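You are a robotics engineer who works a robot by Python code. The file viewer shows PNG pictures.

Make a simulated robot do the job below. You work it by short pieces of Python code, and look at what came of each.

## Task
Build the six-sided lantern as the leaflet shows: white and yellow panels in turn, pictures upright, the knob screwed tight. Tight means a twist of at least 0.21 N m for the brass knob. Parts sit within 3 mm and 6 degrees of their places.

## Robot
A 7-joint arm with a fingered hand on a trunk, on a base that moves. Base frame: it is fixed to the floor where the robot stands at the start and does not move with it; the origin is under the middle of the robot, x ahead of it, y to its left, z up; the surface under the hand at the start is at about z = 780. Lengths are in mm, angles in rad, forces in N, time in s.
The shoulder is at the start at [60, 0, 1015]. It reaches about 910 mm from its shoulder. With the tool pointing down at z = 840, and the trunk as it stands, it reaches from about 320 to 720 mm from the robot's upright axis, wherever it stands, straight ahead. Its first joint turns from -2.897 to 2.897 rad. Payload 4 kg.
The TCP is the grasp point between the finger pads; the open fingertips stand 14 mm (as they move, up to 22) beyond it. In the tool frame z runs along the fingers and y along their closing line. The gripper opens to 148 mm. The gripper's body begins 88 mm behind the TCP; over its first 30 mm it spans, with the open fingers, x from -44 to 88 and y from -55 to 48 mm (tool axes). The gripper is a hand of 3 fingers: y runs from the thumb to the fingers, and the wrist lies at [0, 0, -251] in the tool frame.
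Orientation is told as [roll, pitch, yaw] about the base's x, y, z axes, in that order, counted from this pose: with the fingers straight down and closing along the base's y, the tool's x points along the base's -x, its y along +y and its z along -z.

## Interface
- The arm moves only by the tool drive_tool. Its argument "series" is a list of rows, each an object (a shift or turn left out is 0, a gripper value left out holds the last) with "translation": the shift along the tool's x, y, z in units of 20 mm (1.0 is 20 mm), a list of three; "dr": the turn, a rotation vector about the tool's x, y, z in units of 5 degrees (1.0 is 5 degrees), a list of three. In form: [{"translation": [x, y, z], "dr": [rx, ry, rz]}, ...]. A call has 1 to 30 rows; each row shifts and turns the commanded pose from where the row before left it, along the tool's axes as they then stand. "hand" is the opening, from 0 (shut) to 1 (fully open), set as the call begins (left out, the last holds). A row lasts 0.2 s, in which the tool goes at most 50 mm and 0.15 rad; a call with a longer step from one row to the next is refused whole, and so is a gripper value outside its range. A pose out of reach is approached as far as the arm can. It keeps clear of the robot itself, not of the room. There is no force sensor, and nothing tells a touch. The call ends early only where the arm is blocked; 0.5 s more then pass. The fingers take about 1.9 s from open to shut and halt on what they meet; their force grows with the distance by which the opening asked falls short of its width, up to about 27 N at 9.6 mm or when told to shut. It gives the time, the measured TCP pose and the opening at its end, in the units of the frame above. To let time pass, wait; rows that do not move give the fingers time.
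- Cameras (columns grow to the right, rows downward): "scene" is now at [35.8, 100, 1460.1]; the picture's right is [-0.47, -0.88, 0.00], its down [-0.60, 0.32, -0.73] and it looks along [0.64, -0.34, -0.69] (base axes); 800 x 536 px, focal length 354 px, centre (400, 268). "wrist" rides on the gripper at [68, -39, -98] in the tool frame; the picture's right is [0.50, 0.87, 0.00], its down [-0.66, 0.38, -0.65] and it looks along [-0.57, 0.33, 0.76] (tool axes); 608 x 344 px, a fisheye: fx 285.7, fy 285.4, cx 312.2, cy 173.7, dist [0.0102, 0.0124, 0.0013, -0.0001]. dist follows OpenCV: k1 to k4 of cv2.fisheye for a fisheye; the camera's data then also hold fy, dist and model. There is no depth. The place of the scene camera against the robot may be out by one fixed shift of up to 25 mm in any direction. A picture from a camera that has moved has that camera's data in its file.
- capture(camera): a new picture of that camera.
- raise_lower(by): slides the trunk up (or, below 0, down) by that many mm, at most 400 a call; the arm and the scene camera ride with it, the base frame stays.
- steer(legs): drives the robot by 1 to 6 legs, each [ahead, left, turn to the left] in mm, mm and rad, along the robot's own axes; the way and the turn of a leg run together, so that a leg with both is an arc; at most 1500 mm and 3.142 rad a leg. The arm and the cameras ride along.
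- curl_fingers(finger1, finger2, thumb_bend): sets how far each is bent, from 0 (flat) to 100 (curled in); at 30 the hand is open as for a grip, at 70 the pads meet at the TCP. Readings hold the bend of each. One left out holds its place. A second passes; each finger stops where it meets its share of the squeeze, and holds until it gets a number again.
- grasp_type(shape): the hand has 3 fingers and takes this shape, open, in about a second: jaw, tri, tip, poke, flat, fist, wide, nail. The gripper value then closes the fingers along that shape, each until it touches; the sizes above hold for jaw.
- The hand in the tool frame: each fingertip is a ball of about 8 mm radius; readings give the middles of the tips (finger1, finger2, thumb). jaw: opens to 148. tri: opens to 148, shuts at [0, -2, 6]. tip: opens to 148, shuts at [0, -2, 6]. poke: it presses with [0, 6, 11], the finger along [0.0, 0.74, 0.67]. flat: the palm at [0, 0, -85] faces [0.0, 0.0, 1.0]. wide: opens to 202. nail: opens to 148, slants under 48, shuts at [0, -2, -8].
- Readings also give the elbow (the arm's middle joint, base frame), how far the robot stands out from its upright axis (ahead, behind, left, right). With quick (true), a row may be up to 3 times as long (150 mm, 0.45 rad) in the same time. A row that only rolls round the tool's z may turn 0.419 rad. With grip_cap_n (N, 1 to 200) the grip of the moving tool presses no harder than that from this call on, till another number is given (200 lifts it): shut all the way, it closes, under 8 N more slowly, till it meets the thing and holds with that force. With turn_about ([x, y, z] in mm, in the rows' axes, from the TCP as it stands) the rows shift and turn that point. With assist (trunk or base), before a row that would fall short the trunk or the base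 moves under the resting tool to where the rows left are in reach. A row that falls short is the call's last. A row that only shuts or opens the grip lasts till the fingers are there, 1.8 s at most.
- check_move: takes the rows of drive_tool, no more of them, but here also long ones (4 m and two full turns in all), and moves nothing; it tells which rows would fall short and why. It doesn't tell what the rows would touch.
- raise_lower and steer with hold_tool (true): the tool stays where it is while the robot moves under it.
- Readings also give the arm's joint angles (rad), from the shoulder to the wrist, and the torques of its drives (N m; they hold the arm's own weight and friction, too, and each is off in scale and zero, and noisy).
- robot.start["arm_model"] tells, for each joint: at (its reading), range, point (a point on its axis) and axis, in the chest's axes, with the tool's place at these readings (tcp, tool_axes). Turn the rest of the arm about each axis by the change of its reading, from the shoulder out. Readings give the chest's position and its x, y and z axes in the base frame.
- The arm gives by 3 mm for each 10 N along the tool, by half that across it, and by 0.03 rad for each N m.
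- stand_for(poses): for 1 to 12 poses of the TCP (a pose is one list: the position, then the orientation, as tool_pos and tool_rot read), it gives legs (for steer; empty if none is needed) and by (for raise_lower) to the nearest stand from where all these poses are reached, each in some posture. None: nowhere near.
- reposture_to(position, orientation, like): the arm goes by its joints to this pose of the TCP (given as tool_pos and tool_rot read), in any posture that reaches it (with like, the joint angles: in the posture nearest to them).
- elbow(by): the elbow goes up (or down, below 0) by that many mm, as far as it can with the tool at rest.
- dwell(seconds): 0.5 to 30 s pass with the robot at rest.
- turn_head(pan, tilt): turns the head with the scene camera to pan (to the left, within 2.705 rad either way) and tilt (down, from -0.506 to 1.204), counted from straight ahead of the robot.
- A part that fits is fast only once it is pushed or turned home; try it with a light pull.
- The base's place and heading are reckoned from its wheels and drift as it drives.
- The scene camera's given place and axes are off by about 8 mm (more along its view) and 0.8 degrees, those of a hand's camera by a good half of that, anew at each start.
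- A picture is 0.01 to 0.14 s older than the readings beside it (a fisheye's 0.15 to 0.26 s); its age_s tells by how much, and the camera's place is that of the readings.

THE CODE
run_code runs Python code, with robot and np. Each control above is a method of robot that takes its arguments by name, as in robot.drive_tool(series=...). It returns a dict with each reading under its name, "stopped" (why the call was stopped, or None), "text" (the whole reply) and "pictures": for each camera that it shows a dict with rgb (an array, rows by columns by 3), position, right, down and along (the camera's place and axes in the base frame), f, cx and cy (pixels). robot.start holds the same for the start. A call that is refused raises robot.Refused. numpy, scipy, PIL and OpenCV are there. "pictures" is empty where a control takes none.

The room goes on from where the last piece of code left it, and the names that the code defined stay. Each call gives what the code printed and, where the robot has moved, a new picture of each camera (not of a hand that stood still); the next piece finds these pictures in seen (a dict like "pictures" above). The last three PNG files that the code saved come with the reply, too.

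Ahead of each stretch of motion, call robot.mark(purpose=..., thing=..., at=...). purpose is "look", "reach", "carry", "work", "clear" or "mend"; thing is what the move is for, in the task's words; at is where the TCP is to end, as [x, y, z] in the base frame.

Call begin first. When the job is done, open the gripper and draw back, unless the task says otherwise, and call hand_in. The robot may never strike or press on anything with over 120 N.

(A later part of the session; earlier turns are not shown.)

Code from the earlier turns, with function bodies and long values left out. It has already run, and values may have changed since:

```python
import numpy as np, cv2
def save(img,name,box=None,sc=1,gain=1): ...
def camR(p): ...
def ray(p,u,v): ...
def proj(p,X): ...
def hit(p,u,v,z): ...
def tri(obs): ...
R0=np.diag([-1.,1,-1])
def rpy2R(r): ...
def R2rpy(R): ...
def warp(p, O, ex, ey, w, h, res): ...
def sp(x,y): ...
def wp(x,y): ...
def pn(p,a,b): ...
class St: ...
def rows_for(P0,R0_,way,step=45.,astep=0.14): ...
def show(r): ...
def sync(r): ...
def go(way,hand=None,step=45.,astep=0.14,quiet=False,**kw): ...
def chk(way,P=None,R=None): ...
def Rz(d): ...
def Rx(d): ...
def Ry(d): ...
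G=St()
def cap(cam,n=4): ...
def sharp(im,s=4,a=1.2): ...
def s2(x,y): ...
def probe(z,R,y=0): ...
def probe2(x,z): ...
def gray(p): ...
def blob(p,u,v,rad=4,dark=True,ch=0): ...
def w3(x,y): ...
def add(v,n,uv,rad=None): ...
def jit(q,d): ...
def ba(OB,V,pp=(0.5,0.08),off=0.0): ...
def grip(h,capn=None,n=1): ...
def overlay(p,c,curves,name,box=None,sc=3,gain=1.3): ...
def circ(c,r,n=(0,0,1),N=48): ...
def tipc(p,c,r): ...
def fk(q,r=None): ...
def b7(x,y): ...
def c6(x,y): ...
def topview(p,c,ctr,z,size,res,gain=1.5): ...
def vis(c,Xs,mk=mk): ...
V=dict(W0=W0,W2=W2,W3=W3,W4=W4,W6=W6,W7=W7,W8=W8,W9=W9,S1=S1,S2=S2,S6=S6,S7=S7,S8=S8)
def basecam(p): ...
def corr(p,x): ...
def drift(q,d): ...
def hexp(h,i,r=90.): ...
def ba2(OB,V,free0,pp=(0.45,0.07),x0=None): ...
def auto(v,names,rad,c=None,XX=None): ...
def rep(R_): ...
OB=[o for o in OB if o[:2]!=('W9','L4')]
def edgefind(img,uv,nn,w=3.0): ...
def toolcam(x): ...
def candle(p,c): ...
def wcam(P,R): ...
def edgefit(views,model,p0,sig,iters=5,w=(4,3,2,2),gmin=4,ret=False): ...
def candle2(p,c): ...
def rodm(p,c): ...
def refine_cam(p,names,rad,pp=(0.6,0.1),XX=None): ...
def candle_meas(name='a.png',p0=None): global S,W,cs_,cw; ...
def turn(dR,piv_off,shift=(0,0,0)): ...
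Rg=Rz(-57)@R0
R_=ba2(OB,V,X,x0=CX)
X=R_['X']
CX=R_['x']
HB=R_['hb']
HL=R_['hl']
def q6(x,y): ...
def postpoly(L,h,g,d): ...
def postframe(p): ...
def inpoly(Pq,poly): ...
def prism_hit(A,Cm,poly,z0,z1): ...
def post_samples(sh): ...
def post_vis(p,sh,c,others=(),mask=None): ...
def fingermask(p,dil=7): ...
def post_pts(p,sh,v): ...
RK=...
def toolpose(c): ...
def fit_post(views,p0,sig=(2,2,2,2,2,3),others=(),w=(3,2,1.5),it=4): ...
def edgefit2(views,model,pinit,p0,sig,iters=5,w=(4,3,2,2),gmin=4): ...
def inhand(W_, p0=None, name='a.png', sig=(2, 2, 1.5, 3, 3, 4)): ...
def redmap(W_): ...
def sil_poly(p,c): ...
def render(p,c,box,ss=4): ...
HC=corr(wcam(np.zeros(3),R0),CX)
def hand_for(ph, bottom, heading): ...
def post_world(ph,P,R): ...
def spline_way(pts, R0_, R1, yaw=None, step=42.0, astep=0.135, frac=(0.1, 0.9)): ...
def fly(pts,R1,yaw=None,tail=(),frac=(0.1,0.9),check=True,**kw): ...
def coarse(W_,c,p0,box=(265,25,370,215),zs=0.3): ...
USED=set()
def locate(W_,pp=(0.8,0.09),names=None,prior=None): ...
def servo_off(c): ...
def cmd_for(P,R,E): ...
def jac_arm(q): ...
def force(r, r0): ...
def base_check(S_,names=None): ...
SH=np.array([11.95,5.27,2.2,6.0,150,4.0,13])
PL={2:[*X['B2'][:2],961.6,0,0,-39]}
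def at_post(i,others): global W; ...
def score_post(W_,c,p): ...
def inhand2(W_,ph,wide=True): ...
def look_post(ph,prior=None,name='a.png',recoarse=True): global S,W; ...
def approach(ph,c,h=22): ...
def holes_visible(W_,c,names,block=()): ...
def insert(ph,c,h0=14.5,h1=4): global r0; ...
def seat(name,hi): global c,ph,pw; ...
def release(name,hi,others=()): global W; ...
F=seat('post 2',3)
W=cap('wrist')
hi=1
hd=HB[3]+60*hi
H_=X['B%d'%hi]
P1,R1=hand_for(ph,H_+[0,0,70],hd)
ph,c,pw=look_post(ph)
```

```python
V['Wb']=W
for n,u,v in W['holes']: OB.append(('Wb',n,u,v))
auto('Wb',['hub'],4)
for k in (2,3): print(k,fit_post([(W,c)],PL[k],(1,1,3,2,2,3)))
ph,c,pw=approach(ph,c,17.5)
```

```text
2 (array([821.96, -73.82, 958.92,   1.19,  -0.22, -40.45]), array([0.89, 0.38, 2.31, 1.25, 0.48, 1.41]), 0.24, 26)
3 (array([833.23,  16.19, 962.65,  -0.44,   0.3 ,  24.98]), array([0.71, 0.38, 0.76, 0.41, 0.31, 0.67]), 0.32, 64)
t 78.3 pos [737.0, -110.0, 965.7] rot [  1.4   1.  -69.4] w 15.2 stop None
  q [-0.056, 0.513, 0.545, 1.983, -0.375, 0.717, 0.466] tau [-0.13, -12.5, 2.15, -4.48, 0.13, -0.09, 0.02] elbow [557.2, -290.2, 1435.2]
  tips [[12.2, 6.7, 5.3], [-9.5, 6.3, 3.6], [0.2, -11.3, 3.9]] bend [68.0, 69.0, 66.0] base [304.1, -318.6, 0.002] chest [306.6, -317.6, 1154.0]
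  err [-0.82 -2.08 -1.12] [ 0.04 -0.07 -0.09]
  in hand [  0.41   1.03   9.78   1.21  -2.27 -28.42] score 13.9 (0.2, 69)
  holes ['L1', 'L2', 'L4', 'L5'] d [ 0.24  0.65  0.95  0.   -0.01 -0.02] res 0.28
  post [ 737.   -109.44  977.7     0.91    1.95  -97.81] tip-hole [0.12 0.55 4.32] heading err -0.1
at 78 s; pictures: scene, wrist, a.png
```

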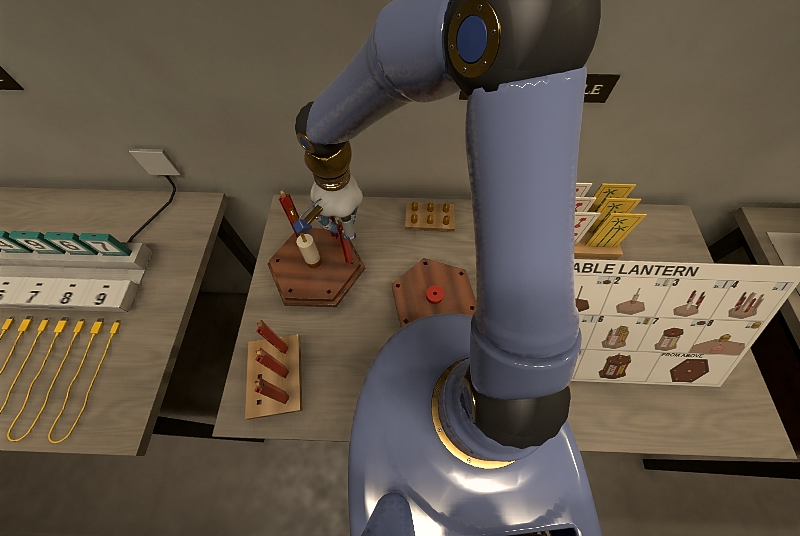

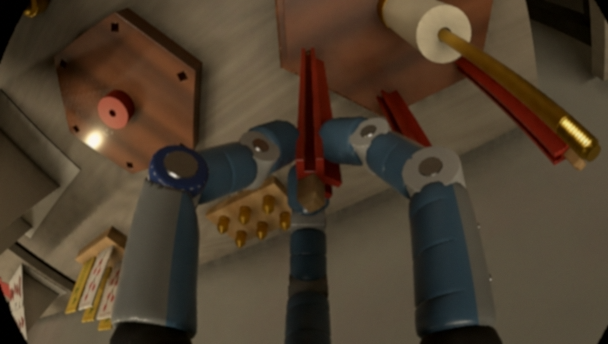

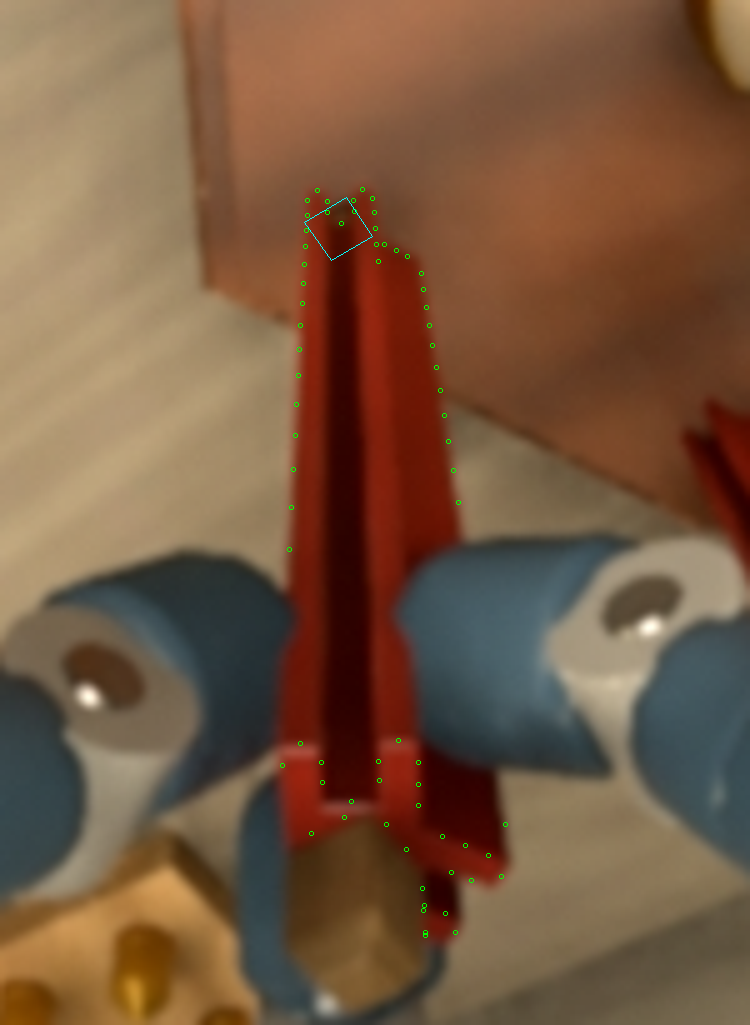

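```python
ph,c,pw,F=insert(ph,c)
if F[2]<4 and pw[2]<968:
    F=seat('post 3',1)
    if F[2]>2 and pw[2]<964:
        release('post 3',1)
        robot.mark(purpose='reach',thing='post 4',at=[547,44,939])
        T_=np.array([RK[3][0]+0.3,RK[3][1]+0.9,939])
        r=fly([G.P+[0,0,42],(715,-105,1015),(640,-50,1030),(565,28,1012),T_+[0,0,48]],Rg,tail=[(T_,Rg,17)],frac=(0.17,0.95))
        off=at_post(3,[2,1])
```

```text
t 79.6 pos [737.5, -106.8, 955.9] rot [  0.5   0.4 -69.3] w 15.2 stop None
  q [-0.063, 0.559, 0.553, 1.962, -0.424, 0.726, 0.511] tau [-0.17, -12.84, 2.29, -4.28, 0.13, -0.11, -0.05] elbow [570.4, -282.8, 1425.7]
  tips [[12.2, 6.7, 5.3], [-9.5, 6.3, 3.6], [0.2, -11.3, 3.9]] bend [68.0, 69.0, 66.0] base [304.1, -318.6, 0.002] chest [306.7, -317.7, 1154.3]
  err [-1.12 -0.31  1.4 ] [-0.07  0.24 -0.05]
  F [ 1.01  0.45 -1.42]
  in hand [  0.41   1.     9.79   1.42  -2.26 -28.49] score 14.3 (0.22, 70)
  holes ['L1', 'L2', 'L4', 'L5'] d [ 0.02  1.45  0.55  0.07 -0.01 -0.13] res 0.2
  post [ 738.77 -106.7   966.38   -0.64   -0.59  -97.91] tip-hole [ 0.22  0.55 -7.  ] heading err -0.2
  seat F [-0.04  0.44  8.  ] z err 4.178491921499813
  in hand [  1.15   1.31  10.42   0.48  -2.43 -28.11] score 14.3 (0.19, 69)
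  holes ['L1', 'L2', 'L4', 'L5'] d [ 0.22  0.8   1.2   0.02 -0.01 -0.06] res 0.12
  post [ 739.2  -108.19  962.32   -0.59    0.48  -97.49] tip-hole [  0.7    0.21 -11.06] heading err 0.2
t 82.2 pos [737.5, -106.8, 947.2] rot [  0.6   0.5 -69.4] w 36.3 stop None
  q [-0.072, 0.574, 0.541, 1.967, -0.436, 0.707, 0.518] tau [-0.14, -12.62, 2.15, -4.4, 0.08, -0.02, -0.01] elbow [571.1, -284.5, 1421.8]
  tips [[22.2, 12.9, 5.1], [-22.7, 13.5, 5.8], [-0.3, -25.9, 5.5]] bend [61.0, 60.0, 61.0] base [304.1, -318.6, 0.002] chest [306.7, -317.6, 1154.2]
  holes ['L1', 'L4', 'L5'] d [ 0.01  0.39  0.66 -0.01  0.   -0.02] res 0.22
  stands [ 738.09 -107.92  962.49    0.12    0.07  -98.66] vs hole [ 737.86 -107.88  811.38] -97.72189356143662 0.19 80
t 84.9 pos [546.5, 45.7, 940.0] rot [  0.2  -0.1 -57. ] w 37.4 stop None
  q [-0.579, 0.578, 0.642, 2.044, -0.545, 0.688, 1.0] tau [-0.48, -12.3, 2.13, -3.93, -0.01, -0.09, 0.01] elbow [527.2, -184.7, 1421.0]
  tips [[23.2, 12.0, 5.1], [-22.7, 13.5, 5.8], [0.2, -26.4, 6.5]] bend [61.0, 60.0, 60.0] base [304.1, -318.6, 0.002] chest [305.8, -317.6, 1154.7]
  err [-0.79  0.68  1.  ] [ 0.08 -0.22  0.05]
  post - hand [-0.43 -1.78  7.17] heading -87.58481025864837 0.21 79
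at 85 s; pictures: scene, wrist, a.png, c.png, b.png
```

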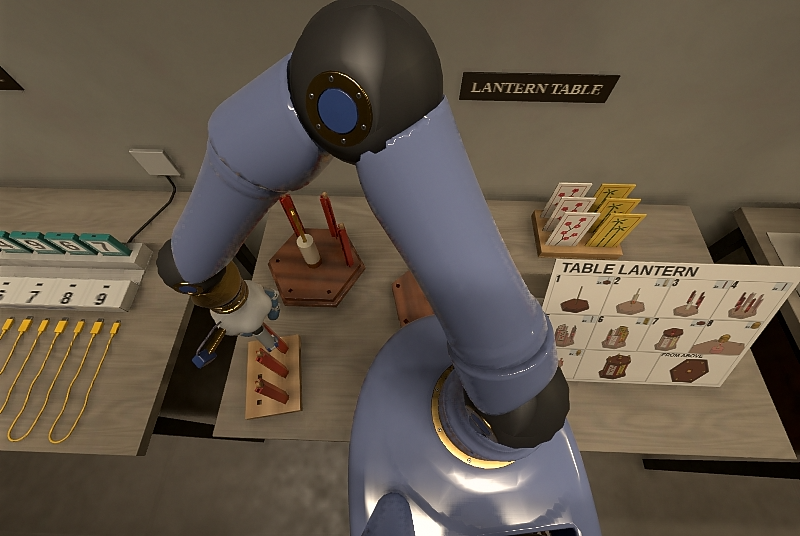

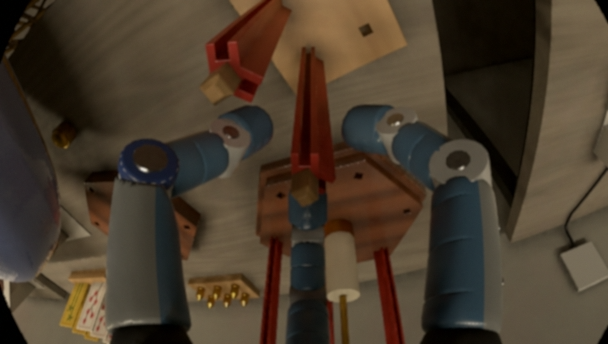

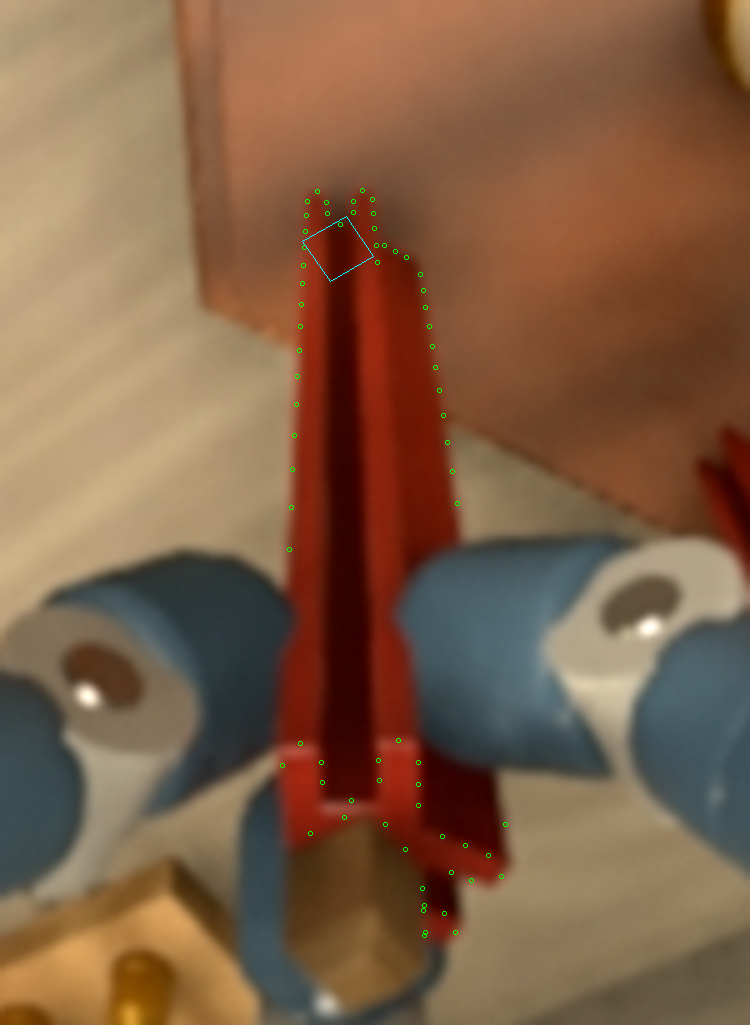

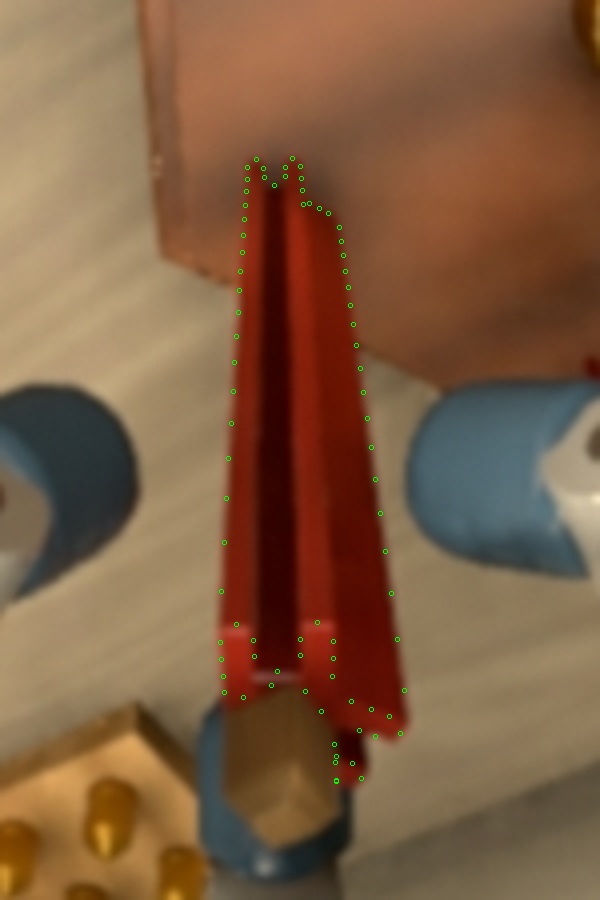

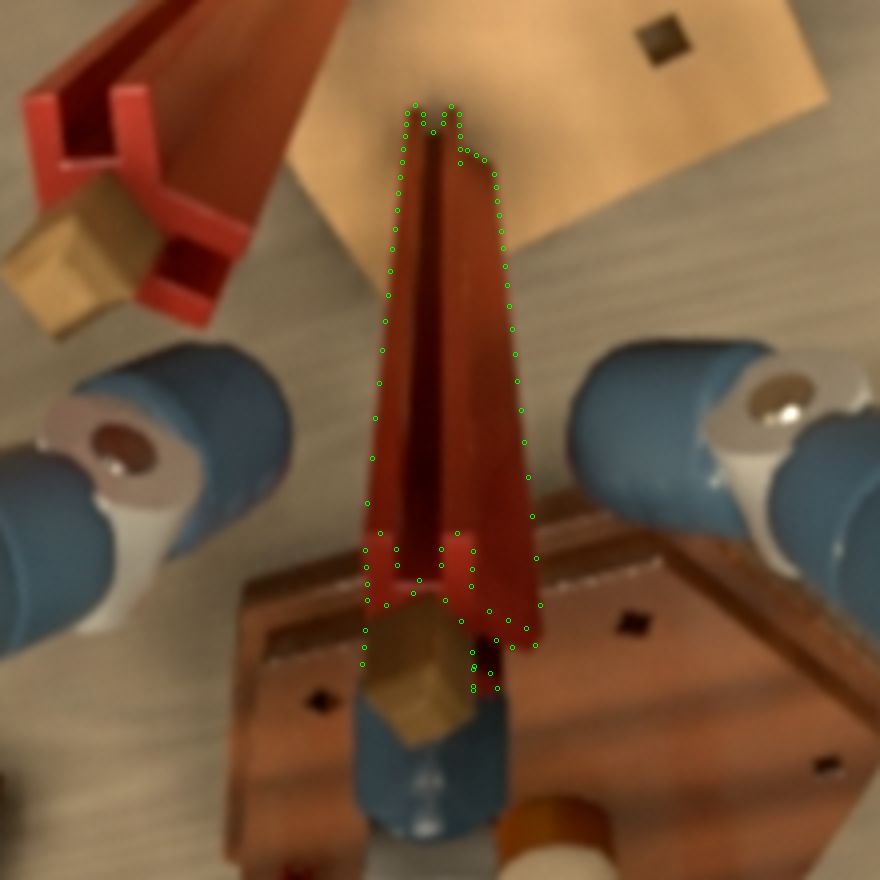

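```python
PH0=np.array([0,1.3,9.8,1.5,-3,-28.4])
def take(off,name,hi_):
    global hi,hd,H_,P1,R1,ph
    hi=hi_;hd=HB[3]+60*hi;H_=X['B%d'%hi]
    d=off-np.array([0.9,0.5,9.5])
    if np.hypot(d[0],d[1])>1.3 or abs(d[2])>3: go([(G.P+d,None)],quiet=True);z=9.7
    else: z=off[2]
    grip(10/148,200);ph=PH0.copy();ph[2]=z
    P1,R1=hand_for(ph,H_+[0,0,70],hd)
    robot.mark(purpose='carry',thing=name,at=[float(H_[0]),float(H_[1]),951.])
take(off,'post 4',4)
L0=G.P+[0,0,30]
way=[(L0,None,11)]+spline_way([L0,(600,62,1005),(690,85,1042),P1+[-8,2,26],P1+[0,0,12]],G.R,R1,169,frac=(0,1))+[(P1,R1,12)]
print(len(way),chk(way[::2]+[way[-1]]))
```

```text
t 87.0 pos [545.7, 42.7, 938.0] rot [  0.2   0.1 -57. ] w 14.8 stop None
  q [-0.578, 0.574, 0.639, 2.059, -0.546, 0.675, 1.004] tau [-0.05, -12.11, 2.42, -3.89, 0.07, 0.08, -0.02] elbow [526.8, -190.4, 1422.5]
  tips [[11.9, 7.9, 5.1], [-9.3, 2.5, 3.0], [0.3, -10.2, 3.9]] bend [67.0, 71.0, 67.0] base [304.1, -318.6, 0.002] chest [306.0, -317.5, 1154.6]
24 every row is in reach
fingertips at the last pose, as now bent (base frame): [[760.0, 56.0, 1017.0], [758.0, 78.0, 1019.0], [772.0, 73.0, 1018.0]]
at 87 s; pictures: scene, wrist
```

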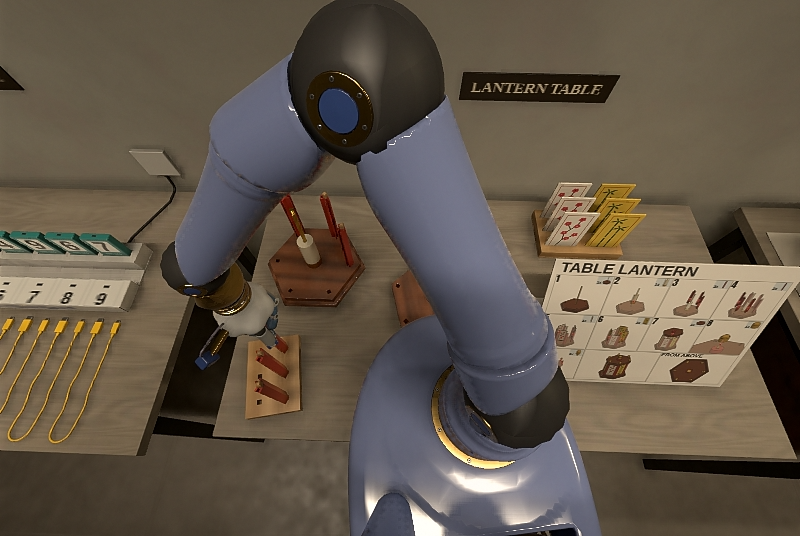

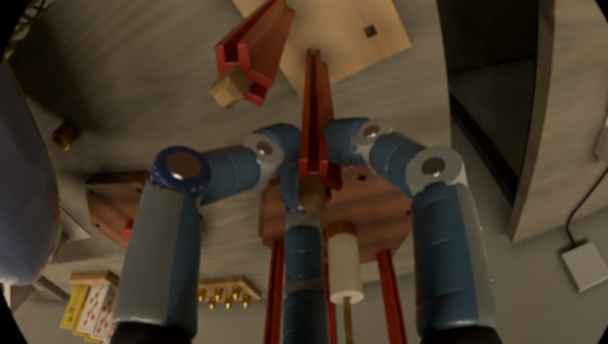

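```python
r=go(way,astep=0.149)
ph,c,pw=look_post(ph)
```

```text
t 92.7 pos [763.2, 71.1, 1022.4] rot [  1.2   0.5 110.7] w 14.9 stop None
  q [-0.178, 1.068, 1.211, 1.276, -0.967, 1.433, -2.189] tau [0.01, -16.92, 6.36, -3.35, 0.04, -0.08, 0.03] elbow [658.9, -228.6, 1303.0]
  tips [[12.8, 7.2, 4.8], [-8.6, 5.0, 4.1], [-0.1, -11.1, 4.6]] bend [67.0, 70.0, 67.0] base [304.1, -318.6, 0.002] chest [306.9, -318.6, 1152.0]
  err [0.08 0.32 0.74] [0.03 0.07 0.02]
  in hand [ -0.67   3.14  10.15   5.71  -8.14 -25.74] score 21.1 (0.19, 60)
  holes ['B4', 'B5', 'L5'] d [ 1.02 -2.25 -0.04 -0.07 -0.04  0.  ] res 0.13
  post [ 760.8    67.36 1032.17    3.07    5.64   85.01] tip-hole [ 2.07  2.97 58.79] heading err 2.7
at 93 s; pictures: scene, wrist, a.png
```

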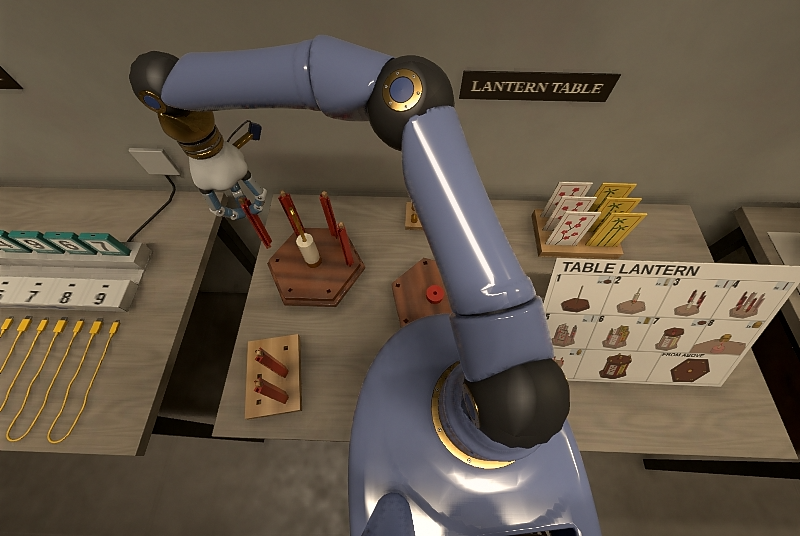

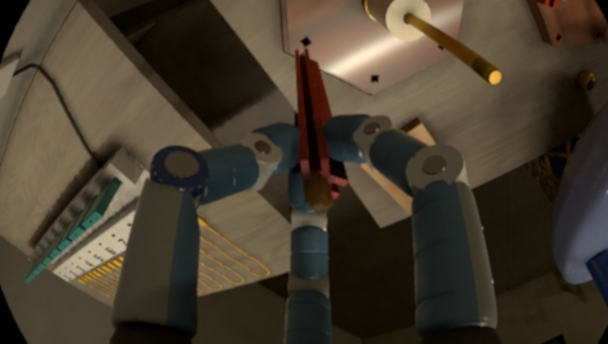

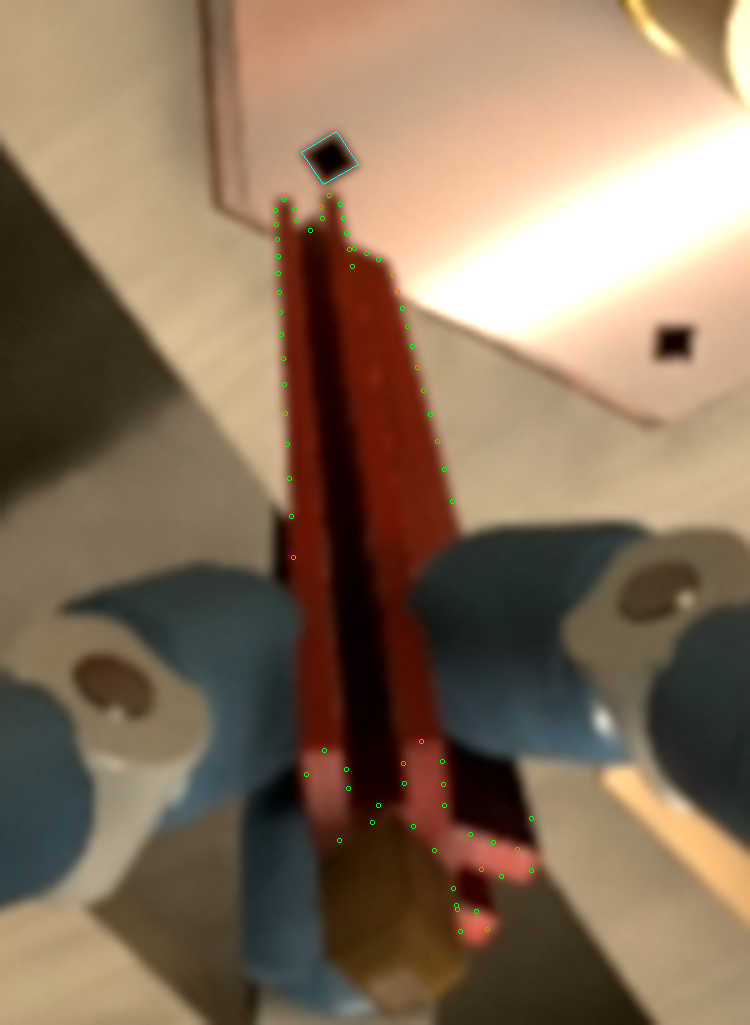

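```python
def addview(name,W_):
    V[name]=W_
    for n,u,v in W_['holes']: OB.append((name,n,u,v))
def recal():
    global R_,X,CX,HB,HL,HC,H_,hd
    R_=ba2(OB,V,X,x0=CX,pp=(0.55,0.07));rep(R_);X.update(R_['X']);CX=R_['x'];HB=R_['hb'];HL=R_['hl'];HC=corr(wcam(np.zeros(3),R0),CX)
    H_=X['B%d'%hi];hd=HB[3]+60*hi
    print({k:v[:3].round(1).tolist() for k,v in R_['J'].items() if k[0]=='W'})
old=(HB.copy(),HC['position'].copy())
addview('Wc',W);recal();print(HB-old[0],HC['position']-old[1])
ph,c,pw=look_post(ph,None,recoarse=False)
```

```text
x [  1.76  -0.51   0.26  -0.31   0.12  -0.    -3.1  -10.61   2.61   0.47   0.13   0.14  -1.87   4.43   0.68] 
sd [0.46 2.02 2.43 0.07 0.07 0.08 2.85 4.79 6.16 0.09 0.1  0.09 4.73 3.99 4.73 0.34 0.34 3.15 0.1  0.6  0.42 3.15 0.11]
hb [ 749.03  -17.66  811.27 -157.74] hl [ 632.19 -295.68  803.29 -174.02] {0: array([-1.46,  1.11,  0.27]), 1: array([0.21, 0.44, 0.05])}
{'cand': [407.5, -54.5, 872.1], 'hub': [632.4, -295.5, 821.6], 'rodtip': [750.0, -17.1, 1019.1]}
rms 0.16660029728932918 [('W0', 'B4', [0.9, -0.7]), ('W4', 'B4', [0.1, -0.8])]
{'W0': [-0.1, -0.1, -0.0], 'W10': [0.2, 0.2, 0.5], 'W13': [-0.1, 0.0, 0.2], 'W14': [-0.2, -0.2, -0.9], 'W15': [0.3, -0.1, 0.4], 'W3': [0.1, -0.0, 0.2], 'W4': [-0.1, 1.6, 0.1], 'W6': [-0.1, -0.2, -0.3], 'W7': [0.1, -0.0, -0.4], 'W8': [0.5, 0.7, -0.2], 'W9': [0.0, -0.3, -0.6], 'Wa': [-0.0, -0.3, 0.2], 'Wb': [-0.5, 0.1, 0.3], 'Wc': [0.1, -0.1, -0.0]}
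[-0.93  1.04 -0.11 -0.02] [-1.48  0.2   0.13]
  in hand [ -2.19   3.35  10.36   5.71  -8.26 -25.57] score 20.9 (0.26, 68)
  holes ['B4', 'B5', 'L5'] d [ 0.06 -0.16 -0.02 -0.   -0.01  0.01] res 0.07
  post [ 760.13   68.05 1032.51    3.09    5.85   85.18] tip-hole [ 2.32  2.85 59.24] heading err 2.9
at 93 s; pictures: a.png
```

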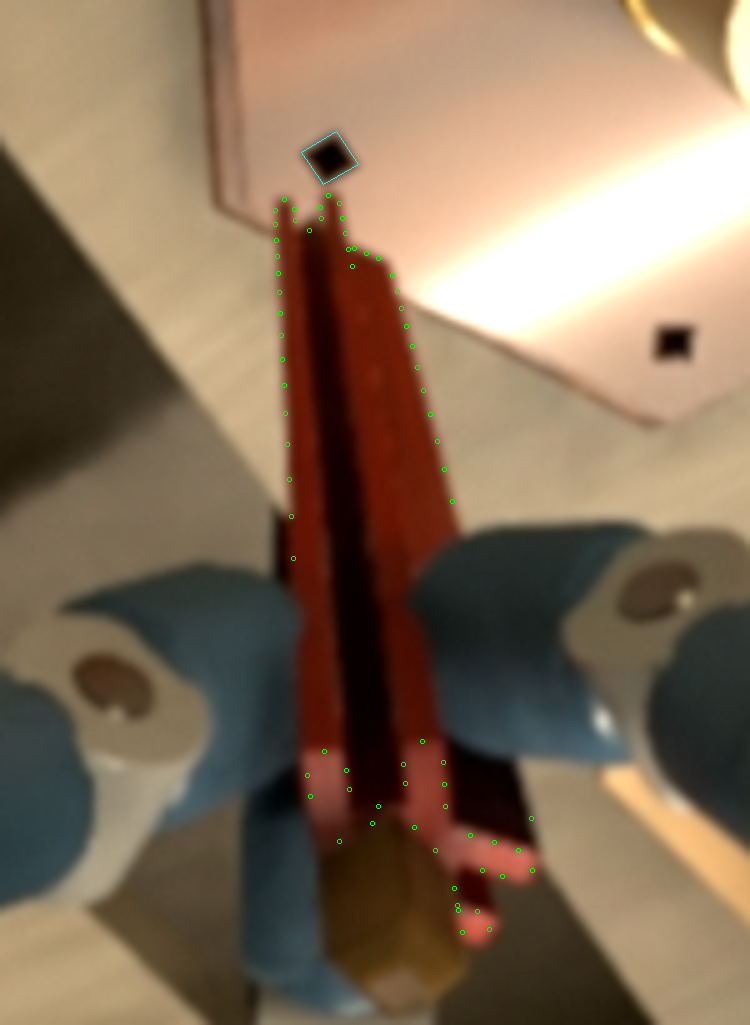

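```python
for k in RK: RK[k][0]+=-0.64;RK[k][1]+=1.35
for k in PL: PL[k][:2]=X['B%d'%k][:2]
PH0[:2]+=[-1.48,0.2];PH0[3:]=[2.5,-4.5,-27.8]
def tip_err(pw): return pw[:3]+np.array([pw[3],pw[4],-150])*162/150-H_
def place_post(name):
    global ph,c,pw,F
    ph,c,pw=approach(ph,c,17.5);e=tip_err(pw)
    if np.hypot(e[0],e[1])>5: print('far off');return False
    ph,c,pw,F=insert(ph,c)
    if not(F[2]<4 and pw[2]<968): print('not in');return False
    F=seat(name,hi)
    if not(F[2]>2 and pw[2]<964): print('not seated');return False
    release(name,hi);return True
ok=place_post('post 4')
```

```text
t 94.4 pos [763.8, 73.6, 969.0] rot [  2.8   2.1 108. ] w 15.4 stop None
  q [-0.229, 1.145, 1.133, 1.253, -0.991, 1.388, -2.142] tau [0.07, -17.71, 6.16, -3.16, 0.0, -0.01, 0.03] elbow [664.1, -215.3, 1280.0]
  tips [[12.2, 7.2, 4.2], [-9.9, 5.0, 3.6], [0.5, -11.5, 4.3]] bend [67.0, 69.0, 66.0] base [304.1, -318.6, 0.002] chest [306.9, -318.6, 1152.0]
  err [-0.25 -0.14  1.24] [ 0.24 -0.16  0.19]
  in hand [ -0.88   2.14  10.46  -1.66  -3.14 -28.36] score 18.9 (0.22, 65)
  holes ['B5'] d [-0.05 -0.34  0.03 -0.01  0.    0.01] res 0.02
  post [761.93  73.73 979.8   -1.88  -8.01  79.63] tip-hole [-1.25 -6.45  6.53] heading err -2.6
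far off
at 94 s; pictures: scene, wrist, a.png
```

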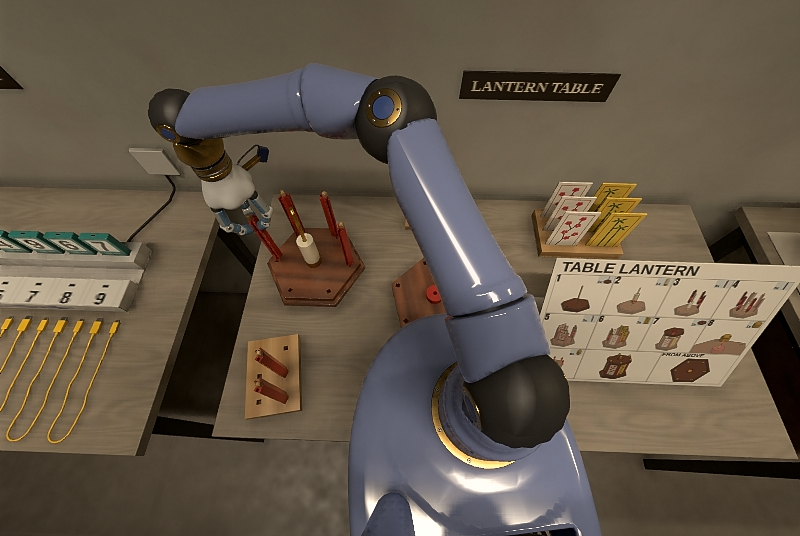

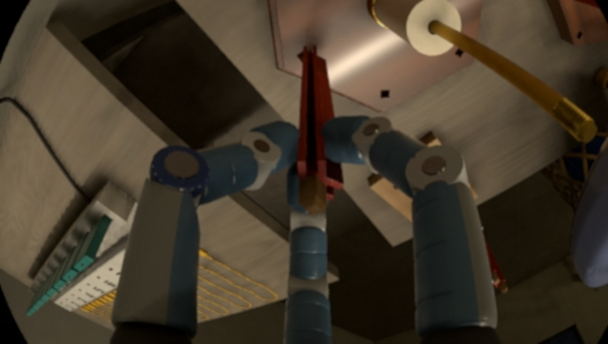

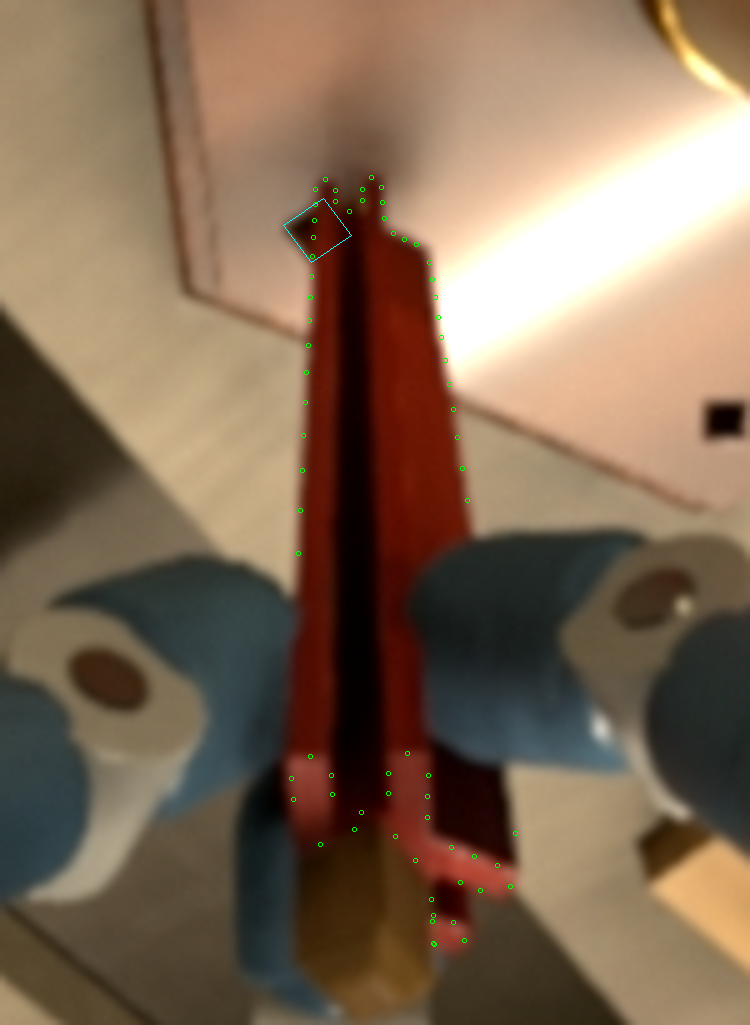

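```python
def trim(h=14.5):
    global ph,c,pw
    E=servo_off(c);Pb,Rb=cmd_for(*hand_for(ph,H_+[0,0,h],hd),E)
    go([(Pb,Rb,4)],astep=0.06,quiet=True);ph,c,pw=look_post(ph,c['d']*0.7)
def finish_post(name):
    global ph,c,pw,F
    for k in range(2):
        e=tip_err(pw)
        if np.hypot(e[0],e[1])<3.2: break
        trim(15.5)
    else:
        e=tip_err(pw)
        if np.hypot(e[0],e[1])>3.2: print('far off');return False
    ph,c,pw,F=insert(ph,c)
    if not(F[2]<4 and pw[2]<968): print('not in');return False
    F=seat(name,hi)
    if not(F[2]>2 and pw[2]<964): print('not seated');return False
    release(name,hi);return True
ok=finish_post('post 4')
```

```text
in hand [ -0.69   1.96  10.56  -2.45  -1.86 -28.49] score 19.3 (0.25, 66)
  holes ['B5'] d [ 0.26  0.46 -0.11  0.02 -0.02 -0.01] res 0.05
  post [761.66  71.43 975.46  -1.77  -1.21  81.86] tip-hole [-1.4  -1.4   2.19] heading err -0.4
t 96.5 pos [762.5, 73.3, 955.6] rot [  0.7  -0.8 110.9] w 15.0 stop None
  q [-0.169, 1.143, 1.143, 1.351, -1.018, 1.285, -2.161] tau [0.03, -17.16, 6.68, -3.11, 0.01, 0.0, 0.0] elbow [666.9, -231.9, 1280.0]
  tips [[12.2, 7.2, 4.2], [-9.9, 5.0, 3.6], [-0.3, -10.3, 4.0]] bend [67.0, 69.0, 67.0] base [304.1, -318.6, 0.002] chest [306.9, -318.7, 1152.0]
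  err [-0.44  0.94  0.95] [0.1  0.16 0.03]
  F [ 0.64  0.57 -0.83]
  in hand [ -0.74   1.92  10.56  -2.7   -2.07 -28.66] score 18.6 (0.25, 67)
  holes ['B5'] d [ 0.36  0.62 -0.17  0.03 -0.03 -0.02] res 0.03
  post [761.11  72.01 966.2    0.22  -0.37  82.19] tip-hole [ 0.2   0.09 -7.07] heading err -0.1
  seat F [-0.68 -1.07  7.11] z err 3.9524695305231035
  in hand [ -0.33   1.95  11.25  -3.2   -2.29 -28.59] score 19.3 (0.22, 67)
  holes ['B5'] d [ 0.26  0.41 -0.12  0.02 -0.02 -0.01] res 0.0
  post [759.92  72.52 961.32   0.61  -0.55  82.27] tip-hole [ -0.57   0.4  -11.95] heading err 0.0
t 99.1 pos [762.4, 73.1, 946.2] rot [  0.7  -0.8 110.9] w 36.8 stop None
  q [-0.173, 1.154, 1.134, 1.354, -1.025, 1.271, -2.155] tau [-0.23, -16.82, 6.4, -3.2, 0.04, -0.02, -0.01] elbow [667.0, -233.3, 1276.2]
  tips [[22.4, 12.6, 5.1], [-22.0, 12.6, 6.0], [0.3, -25.9, 6.2]] bend [60.0, 61.0, 60.0] base [304.1, -318.6, 0.002] chest [306.9, -318.6, 1152.0]
  no holes
  stands [760.23  71.4  961.38   0.44  -0.21  81.66] vs hole [761.15  71.52 811.27] 82.26065322363084 0.23 75
at 99 s; pictures: scene, wrist, a.png, b.png, c.png
```

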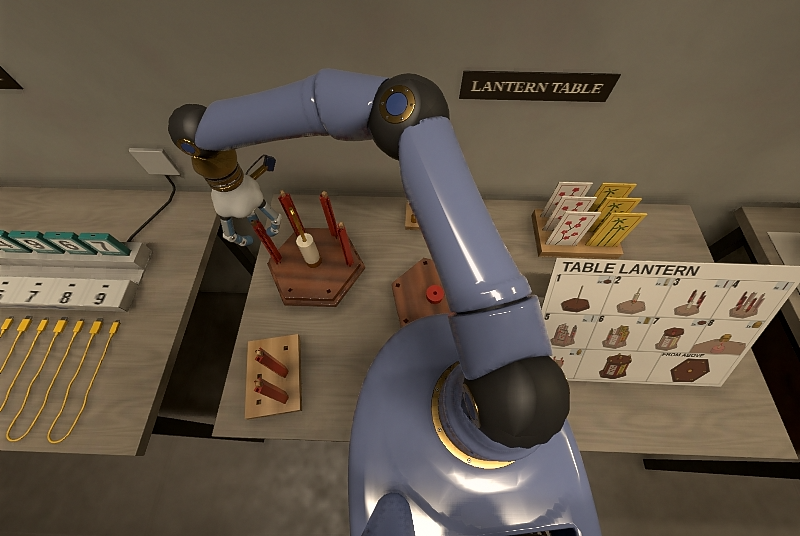

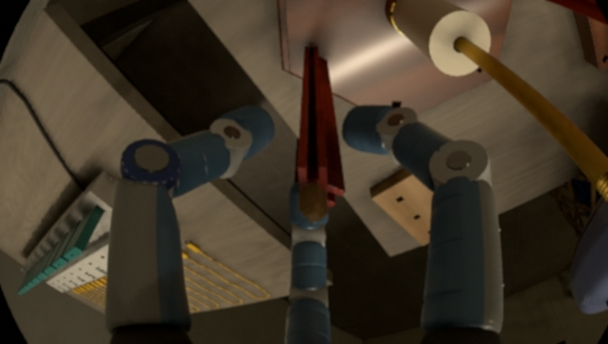

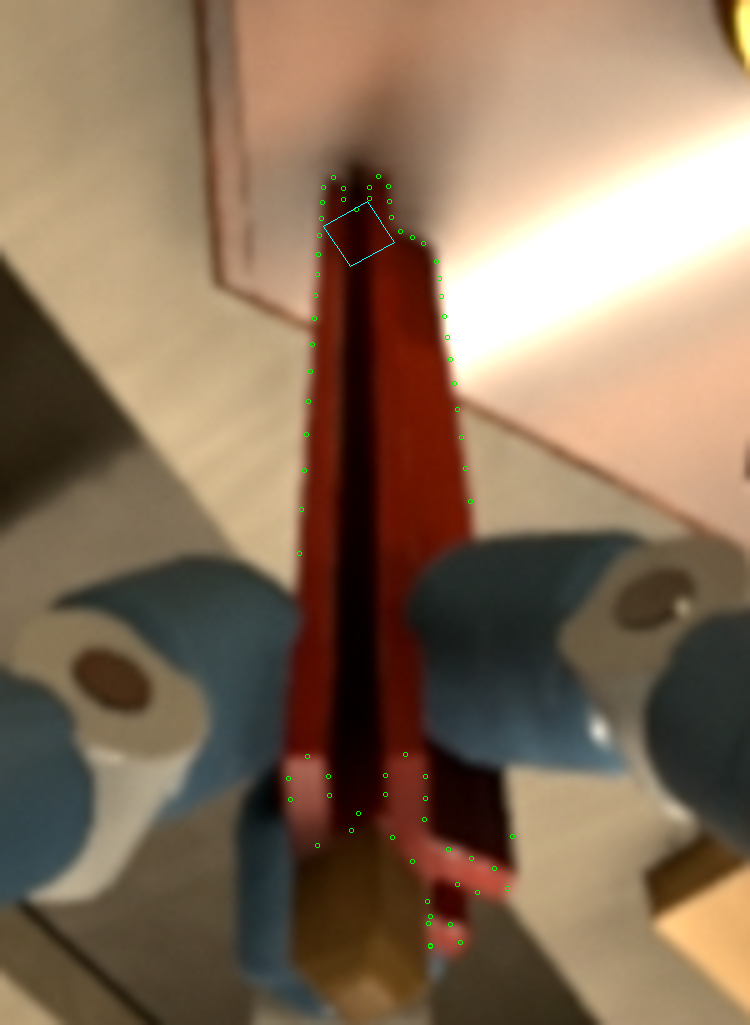

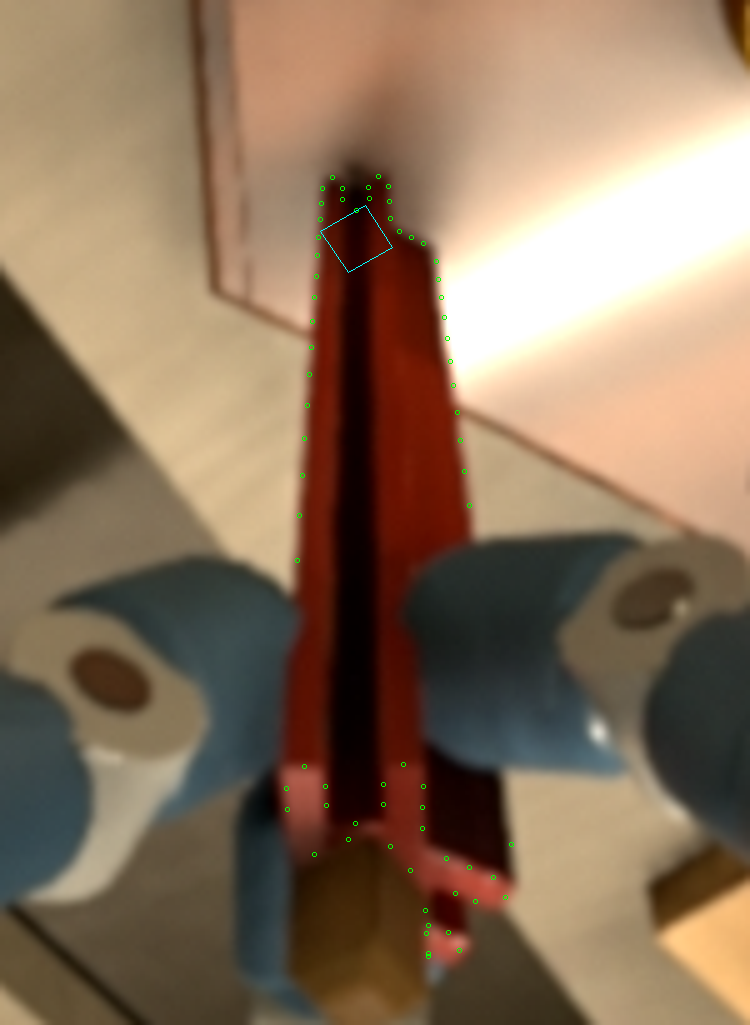

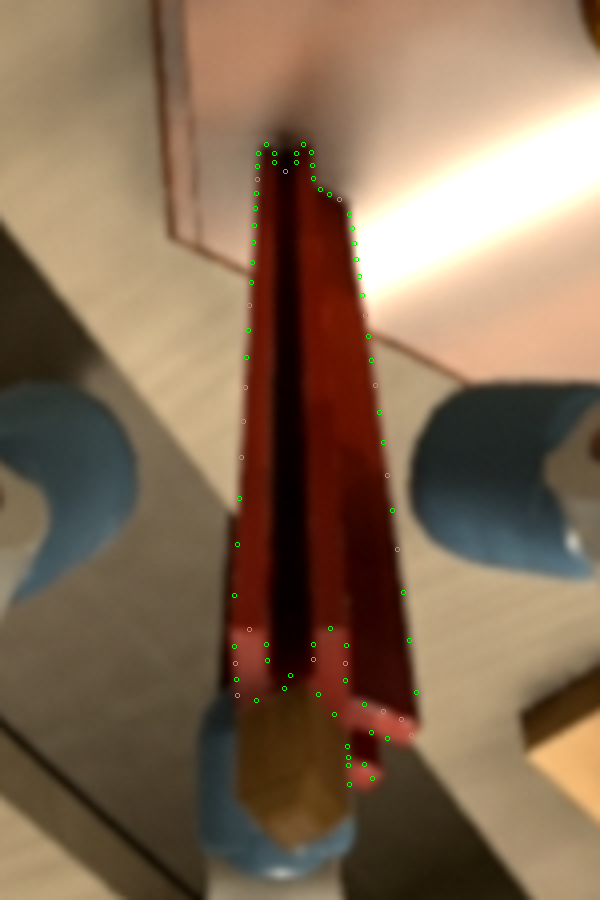

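```python
def take(off,name,hi_):
    global hi,hd,H_,P1,R1,ph
    hi=hi_;hd=HB[3]+60*hi;H_=X['B%d'%hi]
    d=off-np.array([0.3,1.7,9.5])
    if np.hypot(d[0],d[1])>1.5 or abs(d[2])>3: go([(G.P+d,None)],quiet=True);z=9.7
    else: z=off[2]
    grip(10/148,200);ph=PH0.copy();ph[2]=z
    P1,R1=hand_for(ph,H_+[0,0,70],hd)
    robot.mark(purpose='carry',thing=name,at=[float(H_[0]),float(H_[1]),951.])
PH0[3:]=[0.5,-3.5,-28.2]
robot.mark(purpose='reach',thing='post 5',at=[495,42,939])
T_=np.array([RK[2][0]+0.3,RK[2][1]-1.2,938.5])
L0=G.P+[0,0,52]
way=[(L0,None,26)]+spline_way([L0,(740,82,1022),(650,75,1030),(520,46,1012),T_+[0,0,50]],G.R,Rg,-168,frac=(0,1))+[(T_,Rg,17)]
r=go(way,astep=0.149)
off=at_post(2,[1])
if np.hypot(off[0],off[1])<5:
    take(off,'post 5',0)
    L0=G.P+[0,0,30]
    way=[(L0,None,11)]+spline_way([L0,(550,15,1005),(620,-35,1038),P1+[-6,-2,22],P1+[0,0,12]],G.R,R1,-71,frac=(0,1))+[(P1,R1,12)]
    r=go(way,astep=0.149)
    ph,c,pw=look_post(ph)
```

```text
t 105.0 pos [493.7, 41.3, 939.1] rot [ -0.1  -0.1 -57.1] w 36.8 stop None
  q [-0.656, 0.539, 0.675, 2.131, -0.557, 0.651, 1.145] tau [-0.49, -11.47, 2.13, -3.73, 0.0, -0.11, 0.01] elbow [507.6, -177.4, 1428.7]
  tips [[22.4, 12.6, 5.1], [-23.2, 12.8, 5.6], [0.3, -25.9, 6.2]] bend [60.0, 60.0, 60.0] base [304.1, -318.6, 0.002] chest [306.8, -317.1, 1155.3]
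  err [-1.14 -0.29  0.6 ] [-0.11  0.06 -0.07]
  post - hand [3.83 2.   8.45] heading -88.30307680627205 0.22 35
t 106.8 pos [498.0, 41.7, 938.9] rot [  0.    0.1 -56.8] w 13.2 stop None
  q [-0.648, 0.543, 0.674, 2.129, -0.559, 0.649, 1.134] tau [-0.16, -11.43, 2.3, -3.7, 0.07, 0.01, -0.01] elbow [508.4, -180.6, 1428.9]
  tips [[11.9, 8.4, 4.9], [-9.9, 3.7, 3.9], [-0.7, -10.8, 3.4]] bend [67.0, 70.0, 67.0] base [304.1, -318.6, 0.002] chest [306.9, -316.9, 1155.3]
t 110.1 pos [662.6, -50.9, 1022.5] rot [   1.     0.4 -129.5] w 13.7 stop None
  q [-0.356, 0.325, 0.445, 2.018, -0.208, 0.834, 1.613] tau [-0.31, -10.92, 1.19, -5.03, 0.01, -0.12, -0.02] elbow [490.0, -252.1, 1464.3]
  tips [[12.7, 6.8, 4.6], [-9.4, 6.2, 3.0], [-0.7, -10.8, 3.4]] bend [67.0, 69.0, 67.0] base [304.1, -318.6, 0.002] chest [307.0, -316.9, 1155.3]
  err [-1.23  1.16  0.97] [0.36 0.1  0.  ]
  in hand [ -1.77   2.35  10.26   2.13  -4.91 -28.69] score 17.3 (0.23, 66)
  holes ['B0', 'L0', 'L2', 'L3'] d [-0.08  0.25  1.09 -0.03  0.04 -0.02] res 0.96
  post [ 663.88  -51.51 1034.65   -2.65    0.39 -158.22] tip-hole [-4.72  0.66 61.38] heading err -0.5
at 110 s; pictures: scene, wrist, b.png, a.png
```

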